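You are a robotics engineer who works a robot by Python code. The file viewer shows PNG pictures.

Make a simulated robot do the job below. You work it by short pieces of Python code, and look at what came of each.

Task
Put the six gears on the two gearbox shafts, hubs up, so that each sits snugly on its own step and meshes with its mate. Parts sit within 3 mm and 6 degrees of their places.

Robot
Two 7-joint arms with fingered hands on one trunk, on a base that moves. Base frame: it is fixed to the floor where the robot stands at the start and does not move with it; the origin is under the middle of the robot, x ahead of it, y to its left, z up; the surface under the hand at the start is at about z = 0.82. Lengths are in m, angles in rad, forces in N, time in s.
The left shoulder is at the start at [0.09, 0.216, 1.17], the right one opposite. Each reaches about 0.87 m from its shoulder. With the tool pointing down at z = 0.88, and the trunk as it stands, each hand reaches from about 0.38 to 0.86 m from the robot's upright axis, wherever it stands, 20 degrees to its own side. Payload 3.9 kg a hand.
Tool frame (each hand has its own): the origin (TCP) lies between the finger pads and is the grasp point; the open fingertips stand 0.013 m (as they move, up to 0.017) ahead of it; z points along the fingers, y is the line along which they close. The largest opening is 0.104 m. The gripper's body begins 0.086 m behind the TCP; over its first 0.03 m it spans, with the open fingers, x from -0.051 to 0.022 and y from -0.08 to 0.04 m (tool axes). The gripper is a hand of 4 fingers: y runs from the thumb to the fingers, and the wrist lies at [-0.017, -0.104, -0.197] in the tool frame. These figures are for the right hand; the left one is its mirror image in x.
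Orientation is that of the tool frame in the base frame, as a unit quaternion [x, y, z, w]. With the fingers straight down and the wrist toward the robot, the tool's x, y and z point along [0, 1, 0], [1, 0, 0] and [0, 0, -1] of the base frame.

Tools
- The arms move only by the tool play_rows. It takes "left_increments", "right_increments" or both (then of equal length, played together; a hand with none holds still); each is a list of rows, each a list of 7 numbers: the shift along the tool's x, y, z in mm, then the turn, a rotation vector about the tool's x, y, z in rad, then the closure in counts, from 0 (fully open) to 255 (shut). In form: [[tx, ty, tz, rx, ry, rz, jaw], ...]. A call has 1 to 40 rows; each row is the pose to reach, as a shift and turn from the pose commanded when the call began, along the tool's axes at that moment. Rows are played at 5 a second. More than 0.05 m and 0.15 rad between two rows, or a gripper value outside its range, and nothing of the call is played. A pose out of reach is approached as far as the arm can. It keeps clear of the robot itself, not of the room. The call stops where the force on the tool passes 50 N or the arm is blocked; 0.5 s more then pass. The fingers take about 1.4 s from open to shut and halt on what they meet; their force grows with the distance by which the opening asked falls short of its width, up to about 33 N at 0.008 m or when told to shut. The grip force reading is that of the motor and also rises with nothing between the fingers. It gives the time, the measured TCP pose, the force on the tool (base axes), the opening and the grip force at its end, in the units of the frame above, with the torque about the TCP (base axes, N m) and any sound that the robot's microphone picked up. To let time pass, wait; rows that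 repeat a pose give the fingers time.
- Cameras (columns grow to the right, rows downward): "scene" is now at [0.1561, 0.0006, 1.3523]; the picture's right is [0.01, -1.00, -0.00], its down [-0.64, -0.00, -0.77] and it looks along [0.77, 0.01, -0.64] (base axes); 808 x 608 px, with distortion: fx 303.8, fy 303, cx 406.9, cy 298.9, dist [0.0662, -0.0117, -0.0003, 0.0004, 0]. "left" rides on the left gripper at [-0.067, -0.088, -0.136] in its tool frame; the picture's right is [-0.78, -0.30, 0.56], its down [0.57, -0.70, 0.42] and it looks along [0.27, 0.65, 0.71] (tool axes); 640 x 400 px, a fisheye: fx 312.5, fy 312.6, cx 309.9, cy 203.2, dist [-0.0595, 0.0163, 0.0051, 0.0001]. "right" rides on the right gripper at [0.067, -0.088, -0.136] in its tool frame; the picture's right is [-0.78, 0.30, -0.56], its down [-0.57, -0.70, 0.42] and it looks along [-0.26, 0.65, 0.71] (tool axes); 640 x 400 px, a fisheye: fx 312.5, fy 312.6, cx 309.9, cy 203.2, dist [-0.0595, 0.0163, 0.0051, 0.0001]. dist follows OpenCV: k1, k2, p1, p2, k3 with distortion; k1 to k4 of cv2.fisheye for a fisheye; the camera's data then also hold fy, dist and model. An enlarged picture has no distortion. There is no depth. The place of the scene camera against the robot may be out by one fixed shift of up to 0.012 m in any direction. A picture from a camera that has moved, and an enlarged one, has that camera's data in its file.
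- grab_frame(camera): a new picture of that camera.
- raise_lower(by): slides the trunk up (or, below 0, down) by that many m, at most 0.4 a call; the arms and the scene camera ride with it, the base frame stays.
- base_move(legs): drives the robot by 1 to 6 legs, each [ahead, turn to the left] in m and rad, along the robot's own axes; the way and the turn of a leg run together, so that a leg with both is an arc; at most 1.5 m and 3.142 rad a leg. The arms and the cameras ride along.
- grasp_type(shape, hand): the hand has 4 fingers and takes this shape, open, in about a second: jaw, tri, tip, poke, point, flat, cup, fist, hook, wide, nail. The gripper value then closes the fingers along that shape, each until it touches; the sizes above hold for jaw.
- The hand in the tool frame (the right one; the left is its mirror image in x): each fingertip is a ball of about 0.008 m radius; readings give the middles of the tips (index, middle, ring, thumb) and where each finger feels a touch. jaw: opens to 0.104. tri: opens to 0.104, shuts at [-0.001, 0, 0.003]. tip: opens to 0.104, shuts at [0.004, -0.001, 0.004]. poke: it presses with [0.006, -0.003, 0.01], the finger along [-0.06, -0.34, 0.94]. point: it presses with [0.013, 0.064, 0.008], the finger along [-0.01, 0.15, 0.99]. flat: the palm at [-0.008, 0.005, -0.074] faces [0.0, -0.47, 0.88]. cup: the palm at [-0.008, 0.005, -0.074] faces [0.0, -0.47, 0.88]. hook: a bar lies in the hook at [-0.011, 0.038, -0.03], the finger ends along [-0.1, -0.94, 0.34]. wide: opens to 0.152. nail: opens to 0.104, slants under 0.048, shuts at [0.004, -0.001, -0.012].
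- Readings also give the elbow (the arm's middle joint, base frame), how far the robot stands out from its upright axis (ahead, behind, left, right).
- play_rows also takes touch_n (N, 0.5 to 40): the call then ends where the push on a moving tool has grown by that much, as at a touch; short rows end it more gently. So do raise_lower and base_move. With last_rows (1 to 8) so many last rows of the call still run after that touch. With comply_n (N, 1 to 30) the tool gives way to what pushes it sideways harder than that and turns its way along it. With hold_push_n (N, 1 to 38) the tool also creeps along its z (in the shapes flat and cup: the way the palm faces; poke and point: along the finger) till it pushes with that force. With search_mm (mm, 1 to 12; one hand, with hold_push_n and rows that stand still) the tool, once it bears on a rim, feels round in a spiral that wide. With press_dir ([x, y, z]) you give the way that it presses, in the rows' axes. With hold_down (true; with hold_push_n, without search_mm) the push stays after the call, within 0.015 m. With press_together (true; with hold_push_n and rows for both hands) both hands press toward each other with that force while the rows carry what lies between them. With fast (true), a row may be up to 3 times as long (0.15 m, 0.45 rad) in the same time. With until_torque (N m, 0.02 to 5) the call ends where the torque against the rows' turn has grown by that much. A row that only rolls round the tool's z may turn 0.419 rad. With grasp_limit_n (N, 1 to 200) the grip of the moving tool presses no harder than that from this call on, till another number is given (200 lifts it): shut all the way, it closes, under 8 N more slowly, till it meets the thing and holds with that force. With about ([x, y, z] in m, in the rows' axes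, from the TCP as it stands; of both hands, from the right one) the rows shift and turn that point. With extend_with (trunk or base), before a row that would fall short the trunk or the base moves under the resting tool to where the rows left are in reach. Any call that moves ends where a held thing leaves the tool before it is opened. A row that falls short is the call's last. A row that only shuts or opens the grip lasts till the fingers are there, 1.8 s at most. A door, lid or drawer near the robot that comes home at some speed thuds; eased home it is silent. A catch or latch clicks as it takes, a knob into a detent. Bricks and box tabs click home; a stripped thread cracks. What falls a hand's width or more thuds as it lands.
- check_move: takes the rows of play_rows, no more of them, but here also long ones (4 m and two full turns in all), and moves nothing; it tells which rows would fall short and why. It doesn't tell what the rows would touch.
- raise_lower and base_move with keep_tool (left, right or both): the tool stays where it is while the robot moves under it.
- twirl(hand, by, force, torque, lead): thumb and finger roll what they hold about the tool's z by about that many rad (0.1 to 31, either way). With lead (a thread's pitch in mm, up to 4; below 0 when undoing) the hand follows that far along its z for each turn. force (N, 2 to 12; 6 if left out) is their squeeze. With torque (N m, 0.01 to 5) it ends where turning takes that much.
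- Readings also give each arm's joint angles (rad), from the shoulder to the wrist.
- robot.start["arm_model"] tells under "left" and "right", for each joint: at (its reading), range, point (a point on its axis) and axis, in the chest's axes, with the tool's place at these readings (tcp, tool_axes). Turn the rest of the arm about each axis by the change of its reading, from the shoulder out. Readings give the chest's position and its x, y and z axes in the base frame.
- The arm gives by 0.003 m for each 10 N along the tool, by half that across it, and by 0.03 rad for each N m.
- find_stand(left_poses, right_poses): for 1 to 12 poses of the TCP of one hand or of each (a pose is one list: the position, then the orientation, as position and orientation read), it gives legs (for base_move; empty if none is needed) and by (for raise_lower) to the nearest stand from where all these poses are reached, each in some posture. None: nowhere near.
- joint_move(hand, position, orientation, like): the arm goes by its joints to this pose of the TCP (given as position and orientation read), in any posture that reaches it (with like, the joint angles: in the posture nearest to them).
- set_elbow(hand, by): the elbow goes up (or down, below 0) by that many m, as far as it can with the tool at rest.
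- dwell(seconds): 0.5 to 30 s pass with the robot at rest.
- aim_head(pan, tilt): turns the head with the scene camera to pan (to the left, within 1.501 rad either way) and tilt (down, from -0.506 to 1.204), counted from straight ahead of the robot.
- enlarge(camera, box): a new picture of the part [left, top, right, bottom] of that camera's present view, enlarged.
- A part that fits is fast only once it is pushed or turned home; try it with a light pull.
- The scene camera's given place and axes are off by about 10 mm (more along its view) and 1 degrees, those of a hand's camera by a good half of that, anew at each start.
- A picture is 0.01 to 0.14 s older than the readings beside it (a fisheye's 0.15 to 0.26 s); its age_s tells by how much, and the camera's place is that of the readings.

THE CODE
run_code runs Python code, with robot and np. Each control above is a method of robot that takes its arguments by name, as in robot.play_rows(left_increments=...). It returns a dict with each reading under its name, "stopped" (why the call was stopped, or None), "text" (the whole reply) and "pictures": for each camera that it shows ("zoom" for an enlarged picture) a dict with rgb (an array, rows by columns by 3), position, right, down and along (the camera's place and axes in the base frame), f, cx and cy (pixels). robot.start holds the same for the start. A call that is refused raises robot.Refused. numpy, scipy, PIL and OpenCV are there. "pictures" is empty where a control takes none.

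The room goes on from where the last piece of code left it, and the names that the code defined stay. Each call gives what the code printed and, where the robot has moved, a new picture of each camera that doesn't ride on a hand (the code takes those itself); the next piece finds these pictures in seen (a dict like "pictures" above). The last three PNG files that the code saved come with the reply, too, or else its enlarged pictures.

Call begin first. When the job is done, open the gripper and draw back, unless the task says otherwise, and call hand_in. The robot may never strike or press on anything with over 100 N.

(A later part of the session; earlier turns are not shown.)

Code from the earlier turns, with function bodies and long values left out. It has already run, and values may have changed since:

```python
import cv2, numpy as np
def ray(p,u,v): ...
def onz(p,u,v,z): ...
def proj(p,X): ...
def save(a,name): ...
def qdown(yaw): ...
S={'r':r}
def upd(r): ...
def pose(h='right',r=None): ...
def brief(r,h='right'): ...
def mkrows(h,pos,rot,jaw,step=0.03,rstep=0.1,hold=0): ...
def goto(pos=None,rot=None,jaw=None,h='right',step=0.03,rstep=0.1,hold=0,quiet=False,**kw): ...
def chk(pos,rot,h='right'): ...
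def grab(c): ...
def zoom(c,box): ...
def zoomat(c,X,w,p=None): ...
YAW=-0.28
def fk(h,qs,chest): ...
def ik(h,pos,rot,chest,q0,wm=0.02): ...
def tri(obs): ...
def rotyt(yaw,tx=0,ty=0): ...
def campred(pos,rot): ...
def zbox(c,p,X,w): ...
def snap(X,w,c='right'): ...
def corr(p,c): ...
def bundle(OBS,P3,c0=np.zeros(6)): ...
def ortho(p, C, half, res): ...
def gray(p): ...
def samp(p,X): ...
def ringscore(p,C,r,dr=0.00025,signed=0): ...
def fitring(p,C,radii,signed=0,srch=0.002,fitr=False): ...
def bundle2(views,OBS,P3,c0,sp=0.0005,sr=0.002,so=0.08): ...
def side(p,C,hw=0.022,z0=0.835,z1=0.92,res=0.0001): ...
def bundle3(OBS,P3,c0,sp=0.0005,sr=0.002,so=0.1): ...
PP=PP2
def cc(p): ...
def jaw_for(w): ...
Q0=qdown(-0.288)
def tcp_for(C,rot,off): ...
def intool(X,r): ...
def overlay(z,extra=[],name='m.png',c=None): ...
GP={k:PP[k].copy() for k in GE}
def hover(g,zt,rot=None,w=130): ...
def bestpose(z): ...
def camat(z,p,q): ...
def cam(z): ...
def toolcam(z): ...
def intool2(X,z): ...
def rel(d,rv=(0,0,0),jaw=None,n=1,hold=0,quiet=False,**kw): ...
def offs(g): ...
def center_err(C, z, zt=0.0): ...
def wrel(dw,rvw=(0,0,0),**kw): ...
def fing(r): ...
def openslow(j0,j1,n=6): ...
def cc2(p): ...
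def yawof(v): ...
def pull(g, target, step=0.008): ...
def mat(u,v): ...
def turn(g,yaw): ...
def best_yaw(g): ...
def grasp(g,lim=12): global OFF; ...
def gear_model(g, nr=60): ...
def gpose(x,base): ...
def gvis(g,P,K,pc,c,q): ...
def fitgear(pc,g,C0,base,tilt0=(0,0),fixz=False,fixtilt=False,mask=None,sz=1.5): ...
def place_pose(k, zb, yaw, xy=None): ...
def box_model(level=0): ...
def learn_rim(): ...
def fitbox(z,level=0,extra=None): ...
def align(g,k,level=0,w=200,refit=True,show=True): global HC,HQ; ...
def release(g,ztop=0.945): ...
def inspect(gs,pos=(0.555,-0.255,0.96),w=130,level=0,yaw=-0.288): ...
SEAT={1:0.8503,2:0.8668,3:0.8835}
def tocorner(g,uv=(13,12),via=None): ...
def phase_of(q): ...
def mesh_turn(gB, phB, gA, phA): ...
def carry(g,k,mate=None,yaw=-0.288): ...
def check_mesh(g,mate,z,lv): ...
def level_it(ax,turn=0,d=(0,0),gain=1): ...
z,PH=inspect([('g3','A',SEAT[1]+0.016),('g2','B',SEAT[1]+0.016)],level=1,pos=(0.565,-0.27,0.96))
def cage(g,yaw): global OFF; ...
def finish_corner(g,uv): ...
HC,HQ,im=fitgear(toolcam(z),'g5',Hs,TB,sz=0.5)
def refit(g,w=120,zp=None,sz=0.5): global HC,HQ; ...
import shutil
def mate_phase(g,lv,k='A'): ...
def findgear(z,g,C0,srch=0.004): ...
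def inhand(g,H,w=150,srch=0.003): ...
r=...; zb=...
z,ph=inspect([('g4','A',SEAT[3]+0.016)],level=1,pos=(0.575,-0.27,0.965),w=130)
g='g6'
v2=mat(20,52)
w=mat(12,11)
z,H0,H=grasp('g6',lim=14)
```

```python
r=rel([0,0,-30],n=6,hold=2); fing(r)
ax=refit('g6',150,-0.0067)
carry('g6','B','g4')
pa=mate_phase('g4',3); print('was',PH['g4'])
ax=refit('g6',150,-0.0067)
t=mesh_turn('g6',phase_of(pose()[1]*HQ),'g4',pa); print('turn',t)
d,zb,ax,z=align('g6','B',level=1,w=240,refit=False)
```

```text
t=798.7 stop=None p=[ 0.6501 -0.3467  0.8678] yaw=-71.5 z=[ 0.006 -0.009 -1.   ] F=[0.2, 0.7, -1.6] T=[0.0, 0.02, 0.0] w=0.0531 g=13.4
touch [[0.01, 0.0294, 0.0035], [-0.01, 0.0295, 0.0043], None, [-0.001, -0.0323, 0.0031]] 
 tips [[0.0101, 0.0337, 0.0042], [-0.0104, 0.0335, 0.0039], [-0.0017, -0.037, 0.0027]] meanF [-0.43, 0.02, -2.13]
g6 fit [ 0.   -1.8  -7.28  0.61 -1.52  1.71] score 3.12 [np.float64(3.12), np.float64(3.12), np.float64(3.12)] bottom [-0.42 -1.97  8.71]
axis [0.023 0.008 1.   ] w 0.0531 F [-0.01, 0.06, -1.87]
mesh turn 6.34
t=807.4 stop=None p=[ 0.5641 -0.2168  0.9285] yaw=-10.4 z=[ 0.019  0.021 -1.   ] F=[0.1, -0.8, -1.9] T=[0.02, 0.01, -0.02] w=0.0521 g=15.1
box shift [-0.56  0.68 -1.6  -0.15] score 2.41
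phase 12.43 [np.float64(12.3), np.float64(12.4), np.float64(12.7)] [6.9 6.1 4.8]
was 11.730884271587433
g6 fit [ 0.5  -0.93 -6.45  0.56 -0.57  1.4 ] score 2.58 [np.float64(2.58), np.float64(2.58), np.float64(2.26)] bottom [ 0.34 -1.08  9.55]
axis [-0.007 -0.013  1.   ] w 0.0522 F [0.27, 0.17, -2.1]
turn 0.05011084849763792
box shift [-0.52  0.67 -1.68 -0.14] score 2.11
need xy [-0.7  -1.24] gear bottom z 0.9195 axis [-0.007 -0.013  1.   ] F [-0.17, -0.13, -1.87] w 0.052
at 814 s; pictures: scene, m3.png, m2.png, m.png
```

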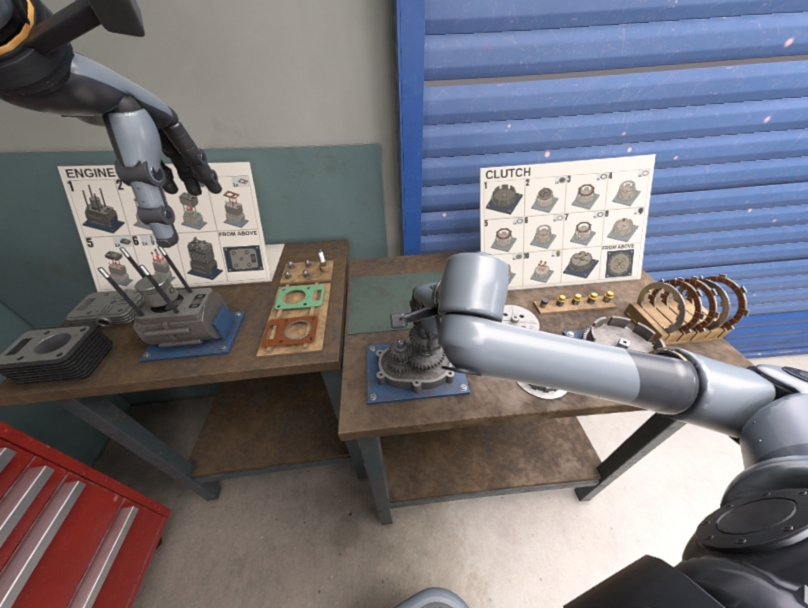

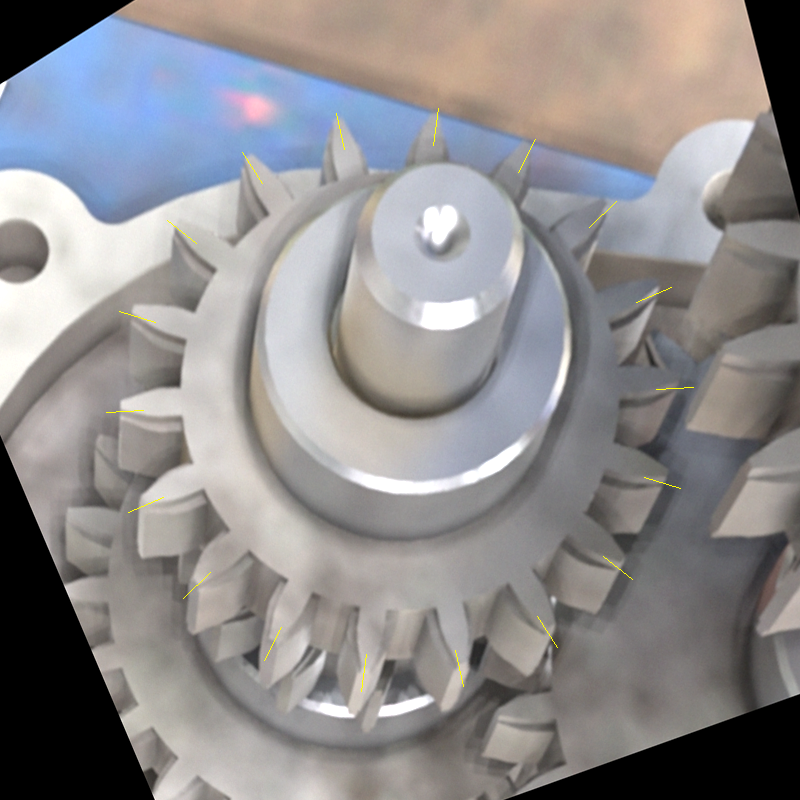

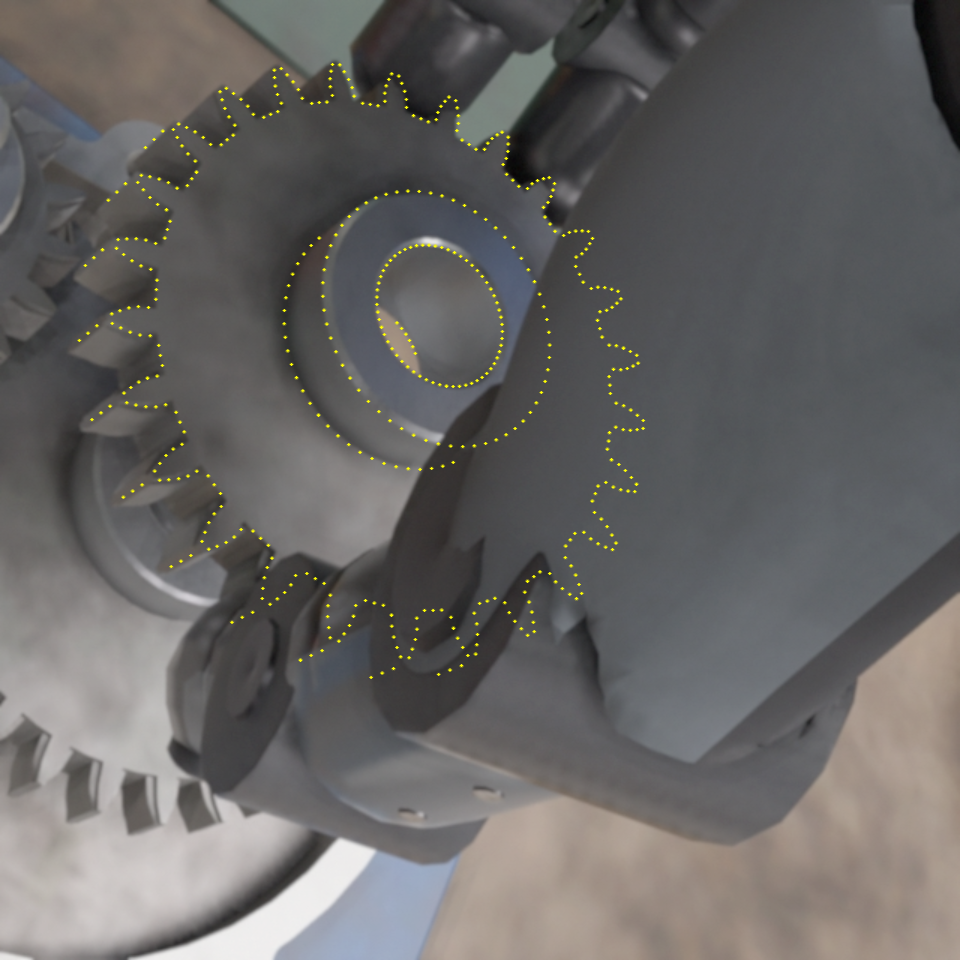

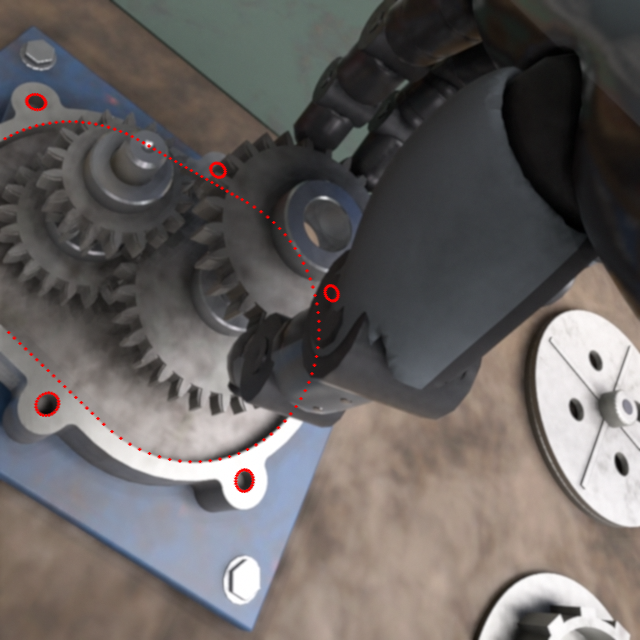

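```python
level_it(ax,0.2,d=d*0.9,gain=0.7)
wrel([0,0,-(zb-0.9160)*1000],n=2,hold=1,touch_n=2.5)
ax=refit('g6',150,-0.0065)
d,zb,ax,z=align('g6','B',level=1,w=240,refit=False,show=False)
wrel([d[0]*0.8,d[1]*0.8,0],hold=1,quiet=True)
r=wrel([0,0,-12],n=12,hold=1,touch_n=3); fing(r)
d,zb,ax,z=align('g6','B',level=1,w=240,refit=False)
print('turn',mesh_turn('g6',phase_of(bestpose(z)[1]*HQ),'g4',12.1))
```

```text
t=817.3 stop=None p=[ 0.5634 -0.2184  0.9286] yaw=-10.3 z=[ 0.014  0.012 -1.   ] F=[0.8, -1.0, -2.8] T=[0.03, -0.03, -0.03] w=0.0525 g=13.4
t=818.6 stop=None p=[ 0.564  -0.2189  0.9249] yaw=-10.3 z=[ 0.014  0.012 -1.   ] F=[0.0, -0.3, -2.0] T=[0.01, -0.02, -0.02] w=0.0525 g=13.6
g6 fit [ 0.1  -1.26 -6.44  0.62  0.41  2.34] score 2.64 [np.float64(2.64), np.float64(2.64), np.float64(2.63)] bottom [ 0.21 -1.43  9.56]
axis [-0.005 -0.021  1.   ] w 0.052 F [0.21, 0.09, -1.79]
box shift [-0.19  0.3  -2.04 -0.04] score 2.1
need xy [ 0.2  -0.12] gear bottom z 0.9166 axis [-0.005 -0.021  1.   ] F [0.04, 0.04, -1.54] w 0.0527
t=827.4 stop=None p=[ 0.5637 -0.2192  0.9123] yaw=-10.3 z=[ 0.014  0.012 -1.   ] F=[0.7, -0.9, -1.4] T=[-0.04, -0.03, 0.01] w=0.0525 g=14.1
touch [[0.0091, 0.0302, 0.0038], [-0.0087, 0.0295, 0.0043], None, [-0.0003, -0.031, 0.0033]] 
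 tips [[0.0101, 0.0337, 0.0042], [-0.0104, 0.0335, 0.0039], [0.0, -0.0368, 0.0039]] meanF None
box shift [-0.72 -0.21 -1.93 -0.03] score 2.11
need xy [ 0.17 -0.03] gear bottom z 0.904 axis [-0.005 -0.021  1.   ] F [-0.26, -0.38, -1.94] w 0.0521
turn -0.7595162597774364
at 829 s; pictures: scene, m2.png, m.png
```

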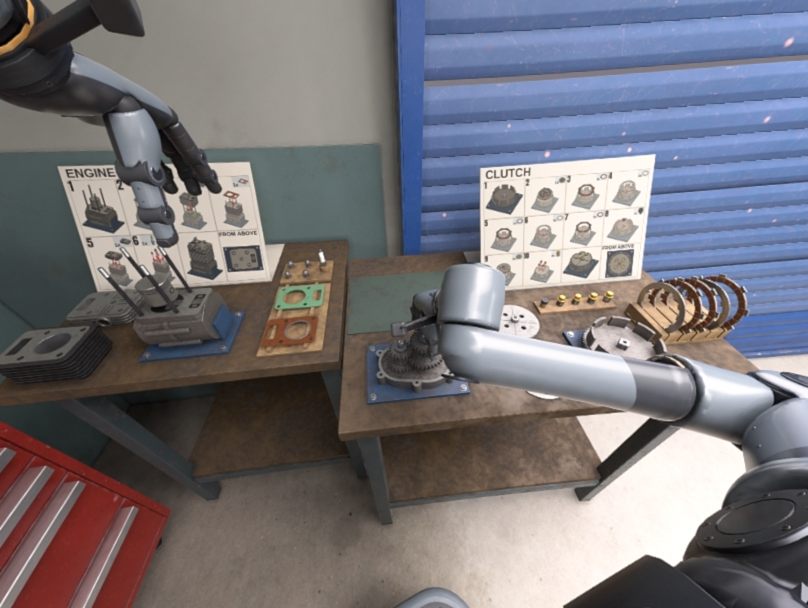

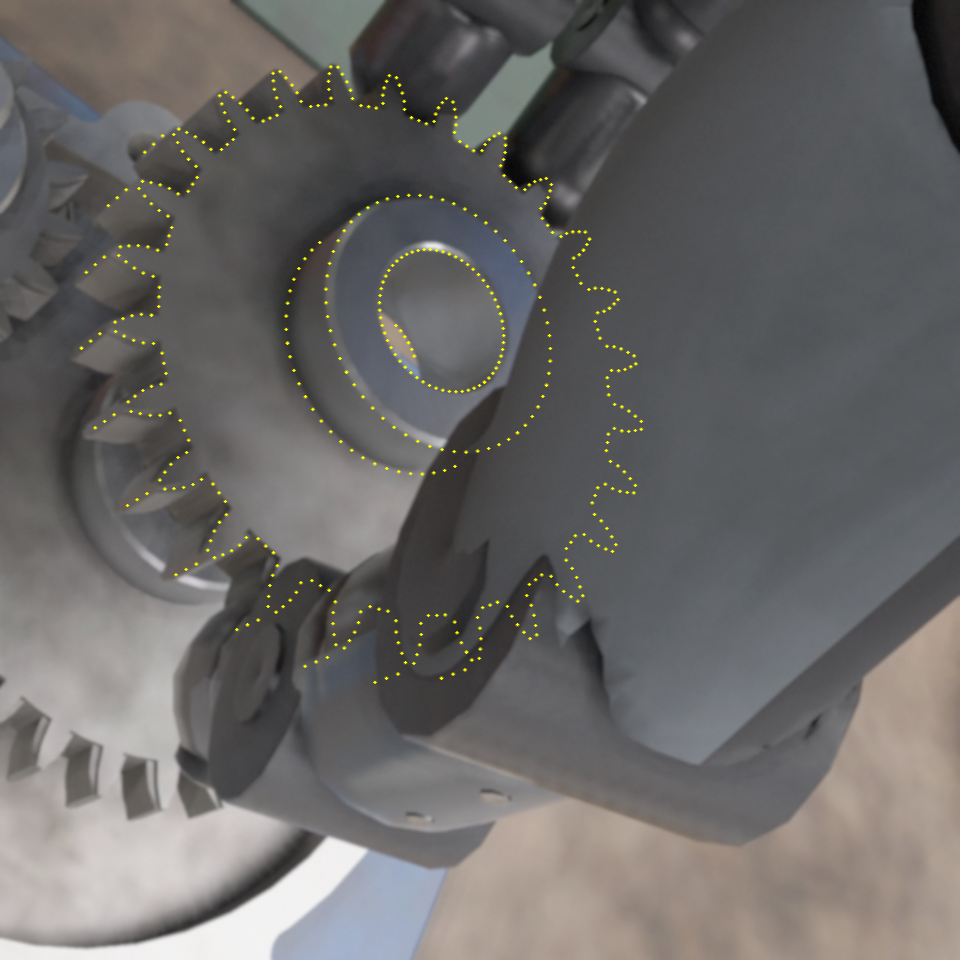

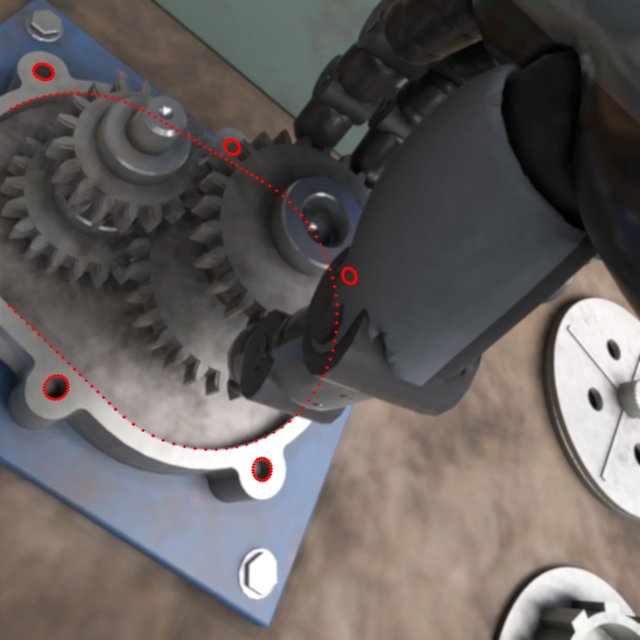

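```python
level_it(ax,-0.5,gain=0.4)
r=wrel([0,0,-(zb-SEAT[3]+0.0006)*1000],n=18,hold=1,touch_n=4.5); fing(r)
d,zb,ax,z=align('g6','B',level=1,w=240,refit=False)
```

```text
t=831.8 stop=None p=[ 0.5639 -0.2191  0.9123] yaw=-10.5 z=[ 0.01   0.003 -1.   ] F=[-1.7, 0.4, -2.2] T=[0.03, 0.02, 0.01] w=0.0521 g=14.0
t=836.5 stop=stopped in row 19 (right hand): the force on the tool changed by as much as was asked; the commanded pose now lies on the row's line, as far along as the tool got p=[ 0.5645 -0.218   0.8944] yaw=-10.5 z=[ 0.012  0.005 -1.   ] F=[-0.8, 0.6, -1.6] T=[0.01, 0.02, 0.0] w=0.0524 g=14.1
touch [[0.0093, 0.0302, 0.0038], [-0.0089, 0.0288, 0.0038], None, [-0.0011, -0.0316, 0.003]] 
 tips [[0.0101, 0.0337, 0.0042], [-0.0104, 0.0335, 0.0039], [0.0, -0.0369, 0.0033]] meanF None
box shift [ 0.2   0.75 -1.67  0.04] score 2.18
need xy [0.15 0.16] gear bottom z 0.8853 axis [-0.001 -0.013  1.   ] F [-0.85, 0.18, 0.1] w 0.0524
at 838 s; pictures: scene, m.png
```

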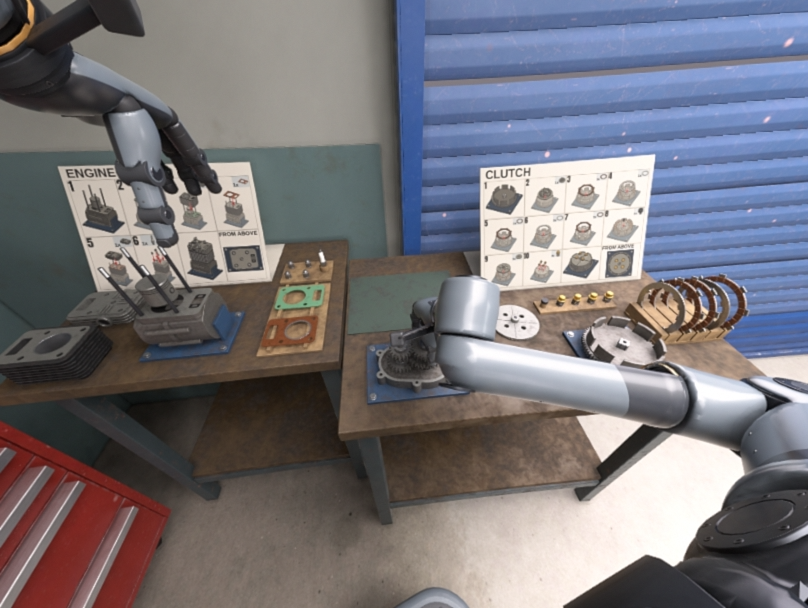

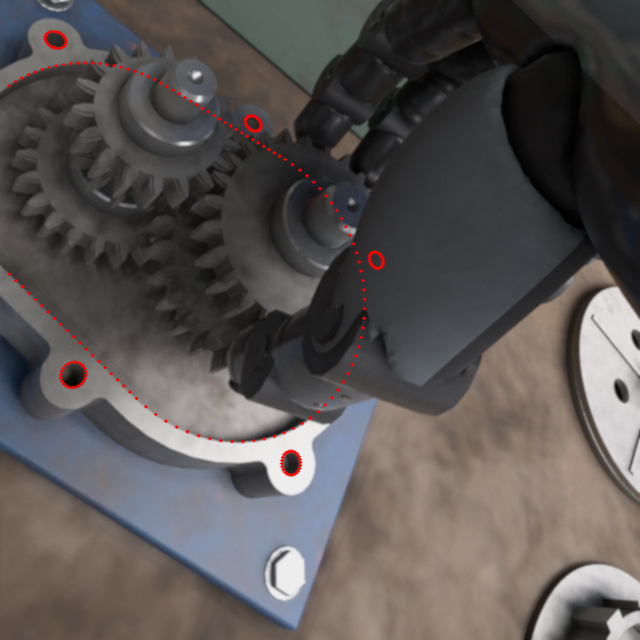

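```python
release('g6')
z,ph=inspect([('g4','A',SEAT[3]+0.016),('g6','B',SEAT[3]+0.016)],level=1,pos=(0.585,-0.285,0.97),w=140); PH.update(ph)
print('mesh error',mesh_turn('g6',PH['g6'],'g4',PH['g4'])); shutil.copy('m.png','m3.png')
goto([0.60,-0.33,1.0],Q0,hold=1,quiet=True)
upd(robot.aim_head(pan=-0.5,tilt=0.9))
p=grab('scene'); zz=zbox('scene',p,np.r_[(PP['A'][:2]+PP['B'][:2])/2,0.875],100); save(zz['rgb'],'m2.png')
chk([0.56,-0.25,0.975],rotyt(YAW,-0.8,0))
```

```text
t=841.5 stop=None p=[ 0.5648 -0.2182  0.8943] yaw=-10.5 z=[ 0.01   0.003 -1.   ] F=[-0.2, 0.4, -0.4] T=[0.0, 0.01, -0.03] w=0.0608 g=0.1
touch None 
 tips [[0.0105, 0.0384, 0.0042], [-0.0107, 0.0375, 0.0039], [-0.0003, -0.0402, 0.0029]] meanF [-0.41, 0.16, 0.22]
t=842.9 stop=None p=[ 0.5656 -0.2201  0.9017] yaw=-10.5 z=[ 0.01   0.003 -1.   ] F=[-0.4, -0.2, 0.6] T=[-0.03, 0.0, -0.01] w=0.0695 g=0.1
touch None 
 tips [[0.0105, 0.042, 0.0041], [-0.0116, 0.0429, 0.0039], [0.0001, -0.0437, 0.0026]] meanF None
t=845.4 stop=None p=[ 0.5637 -0.2192  0.9449] yaw=-10.5 z=[ 0.01   0.003 -1.   ] F=[0.5, -0.4, 1.3] T=[0.0, 0.0, 0.0] w=0.0695 g=0.1
box shift [-0.16 -0.   -2.33  0.07] score 3.42
g4 fit [ 5.7720e+02 -1.7089e+02  8.9806e+02  8.1000e-01 -1.7700e+00  1.3110e+01] score 3.07 [np.float64(3.07), np.float64(3.07), np.float64(3.06)] bottom [ 577.69 -170.67  882.07]
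    g4 off axis mm [-0.07  0.02] hub top 0.9004 want 0.8995 phase 13.1
g6 fit [ 5.6323e+02 -2.1848e+02  8.9782e+02  1.2000e-01 -1.5100e+00 -2.3100e+00] score 3.05 [np.float64(3.0), np.float64(3.0), np.float64(3.05)] bottom [ 563.65 -218.45  881.82]
    g6 off axis mm [-0.   -0.25] hub top 0.9001 want 0.8995 phase 11.5
mesh error -0.17240448462917066
right hand would fall short: row 6, 7, 8 (row 6: the arm would meet the robot's body; short by 0.011 m and 0.087 rad; another posture of the arm reaches the last pose; with extend_with the robot looks for a place from which the rows are in reach)
right fingertips at the last pose, as now bent (base frame): [[0.603, -0.251, 1.013], [0.599, -0.273, 1.015], [0.509, -0.267, 1.007], [0.52, -0.239, 0.931]]
at 854 s; pictures: scene, m.png, m3.png, m2.png
```

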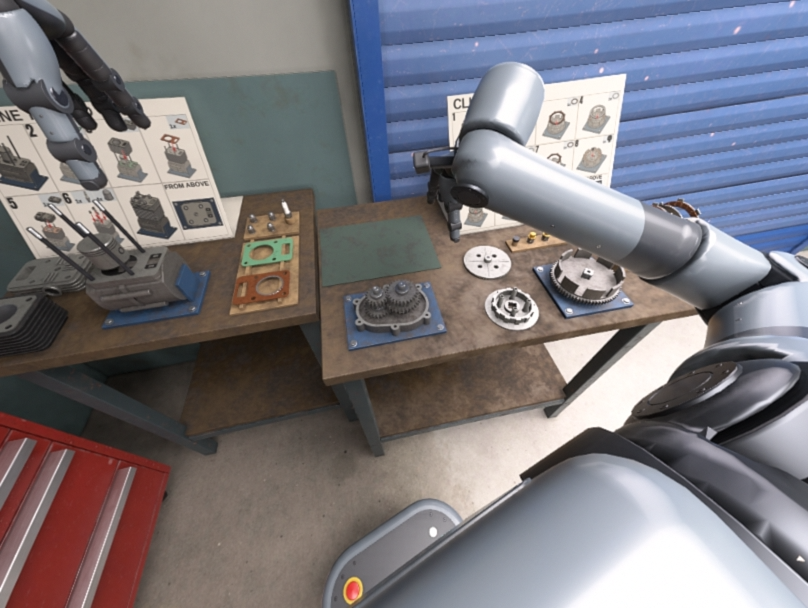

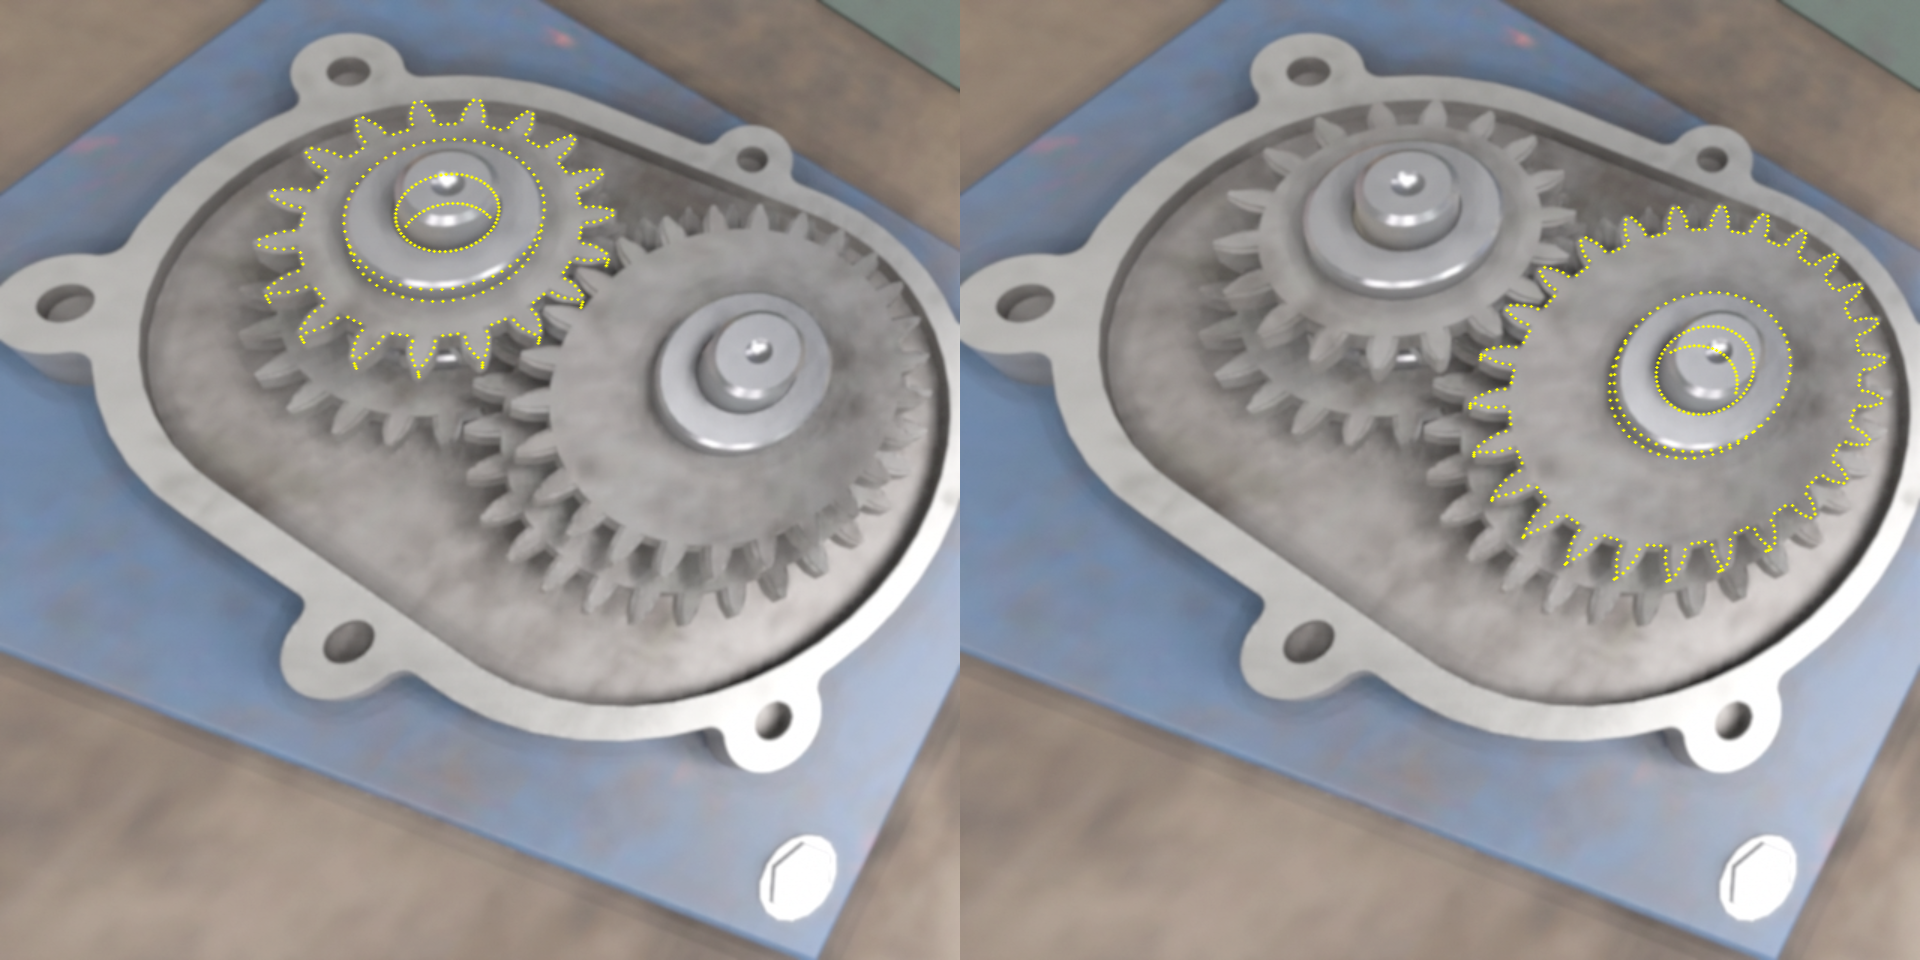

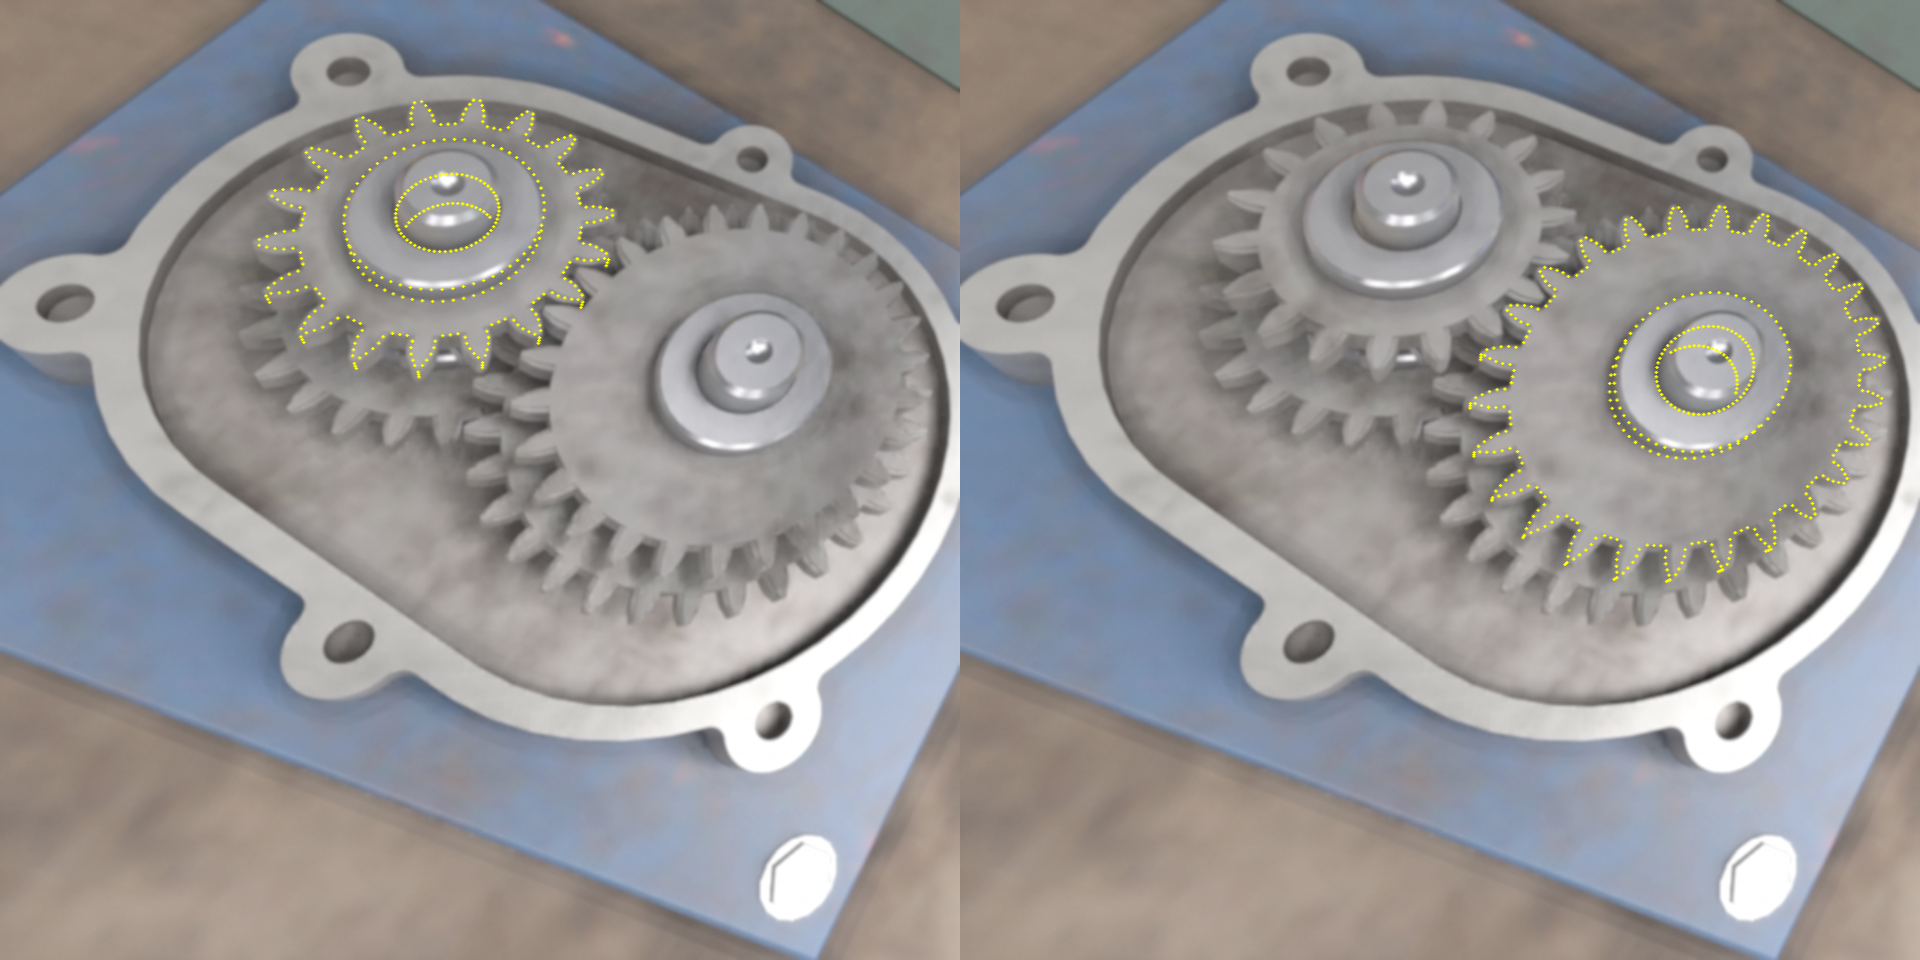

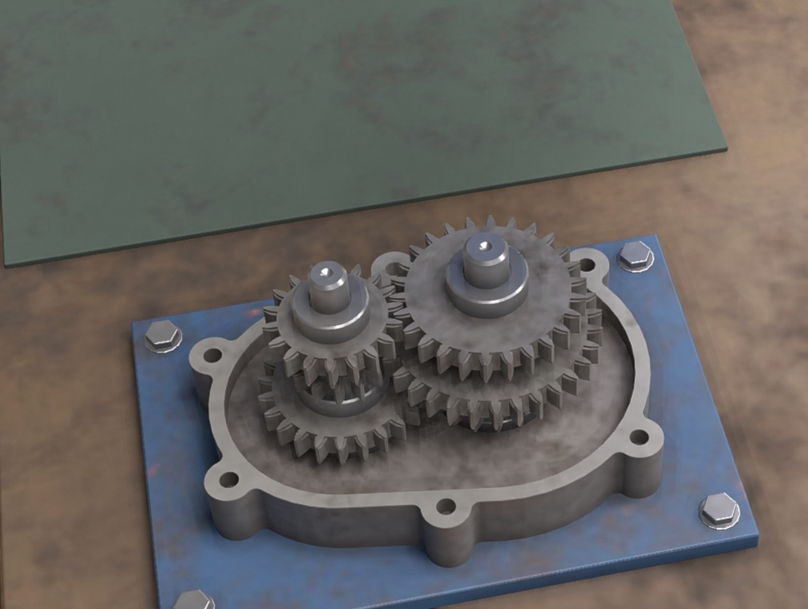

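```python
goto([0.60,-0.36,1.08],Q0,quiet=True)
QL=qdown(-0.6); tl=[0.53,0.10,0.88]
t=robot.check_move(left_increments=mkrows('left',tl,QL,0))['text']; print(t)
if t.startswith('every row'):
    goto([0.55,0.09,1.05],QL,h='left',touch_n=None) if False else goto([0.55,0.09,1.05],QL,h='left')
    goto(tl,QL,h='left',step=0.02,hold=1); print(S['r']['left_elbow'])
    zl=snap(np.r_[(PP['A'][:2]+PP['B'][:2])/2,0.878],110,c='left'); save(zl['full']['rgb'],'m2.png'); save(cv2.resize(zl['rgb'],None,fx=1.6,fy=1.6,interpolation=cv2.INTER_CUBIC),'m.png')
```

```text
every row is in reach
left fingertips at the last pose, as now bent (base frame): [[0.571, 0.057, 0.877], [0.585, 0.075, 0.876], [0.599, 0.095, 0.88], [0.48, 0.134, 0.879]]
t=858.8 stop=None p=[0.549  0.0885 1.0496] yaw=-34.5 z=[-0.002 -0.005 -1.   ] F=[0.0, -0.1, -0.1] T=[0.03, 0.03, 0.05] w=0.0933 g=0.1
t=861.4 stop=None p=[0.5278 0.1036 0.8799] yaw=-34.2 z=[ 0.002  0.005 -1.   ] F=[-0.6, -0.4, 0.1] T=[-0.01, 0.0, 0.01] w=0.0933 g=0.0
[0.3027, 0.4821, 1.1215]
at 863 s; pictures: scene, m2.png, m.png
```

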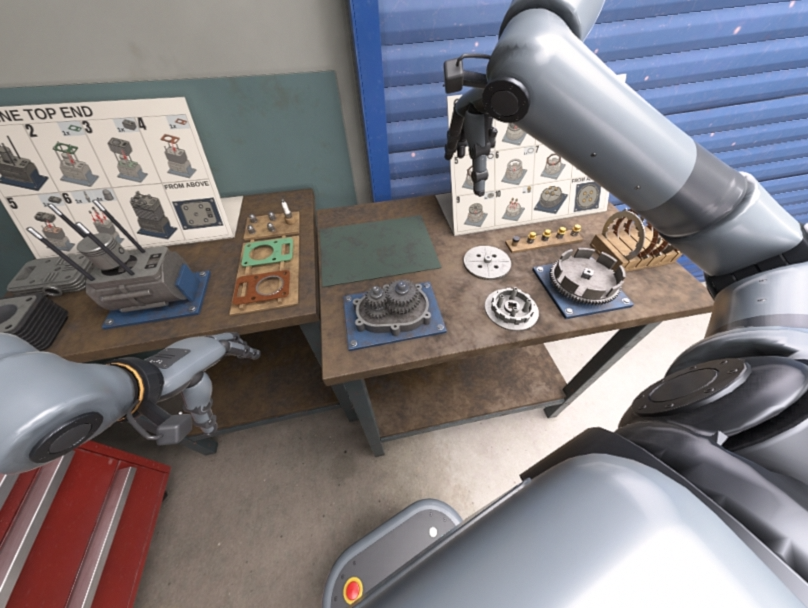

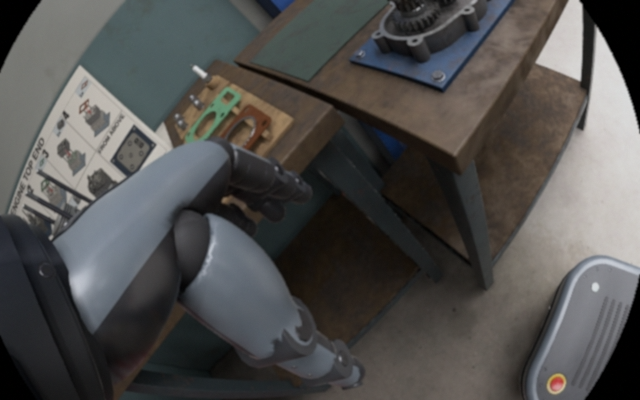

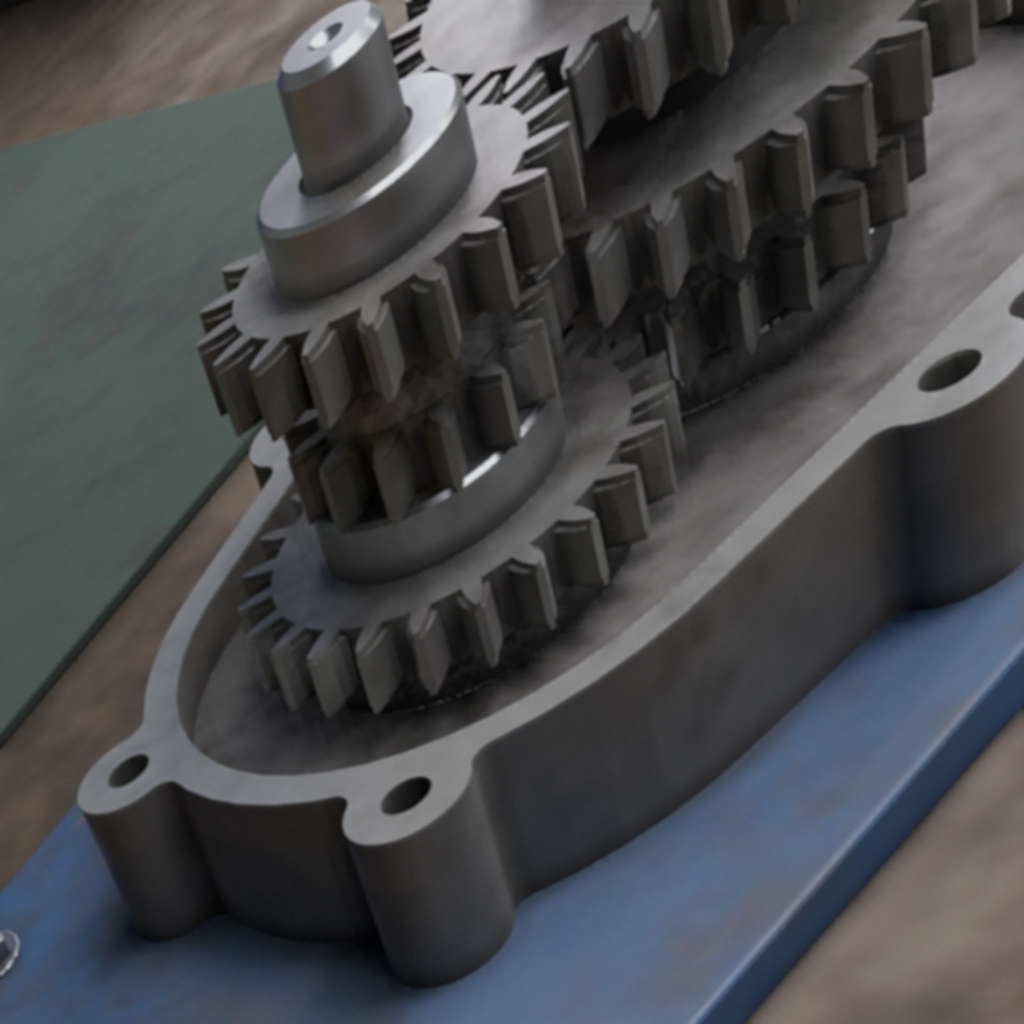

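```python
goto([0.55,0.09,1.05],QL,h='left',quiet=True); goto([0.60,0.05,1.19],qdown(-0.2),h='left',jaw=0)
goto([0.59,-0.38,1.12],Q0,jaw=0)
r=upd(robot.dwell(seconds=3)); print(r['left_grip_width'],r['right_grip_width'])
p=grab('scene'); zz=zbox('scene',p,np.r_[(PP['A'][:2]+PP['B'][:2])/2+[-0.008,-0.005],0.87],100); save(zz['rgb'],'m2.png')
```

```text
t=868.4 stop=None p=[0.5999 0.0481 1.1915] yaw=-11.4 z=[-0.002 -0.007 -1.   ] F=[-0.3, -0.7, -0.4] T=[0.0, -0.02, -0.01] w=0.0933 g=0.1
t=869.5 stop=None p=[ 0.5928 -0.3809  1.1216] yaw=-16.6 z=[-0.002  0.003 -1.   ] F=[0.3, 0.0, 1.0] T=[0.0, 0.03, -0.02] w=0.0957 g=0.0
0.0933 0.0957
at 874 s; pictures: scene, m2.png
```

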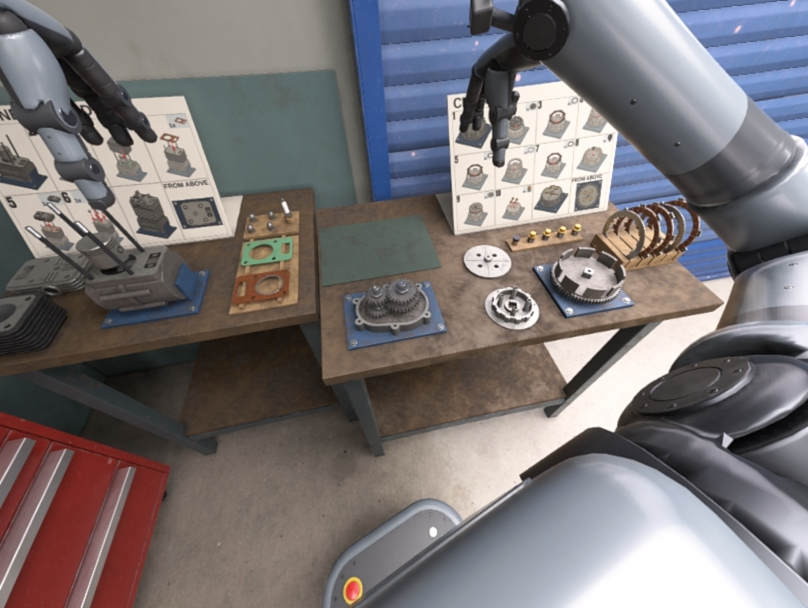

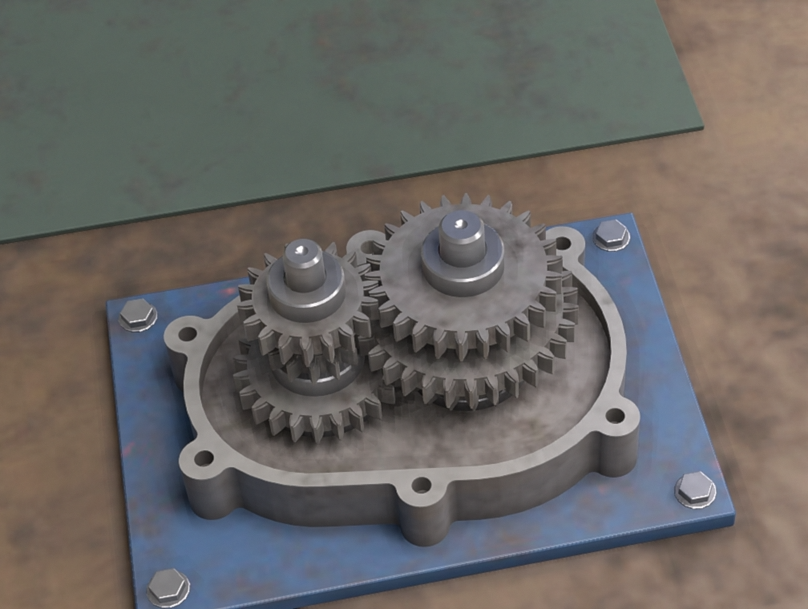

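Request:
hand_in()

```text
Handed in.
```

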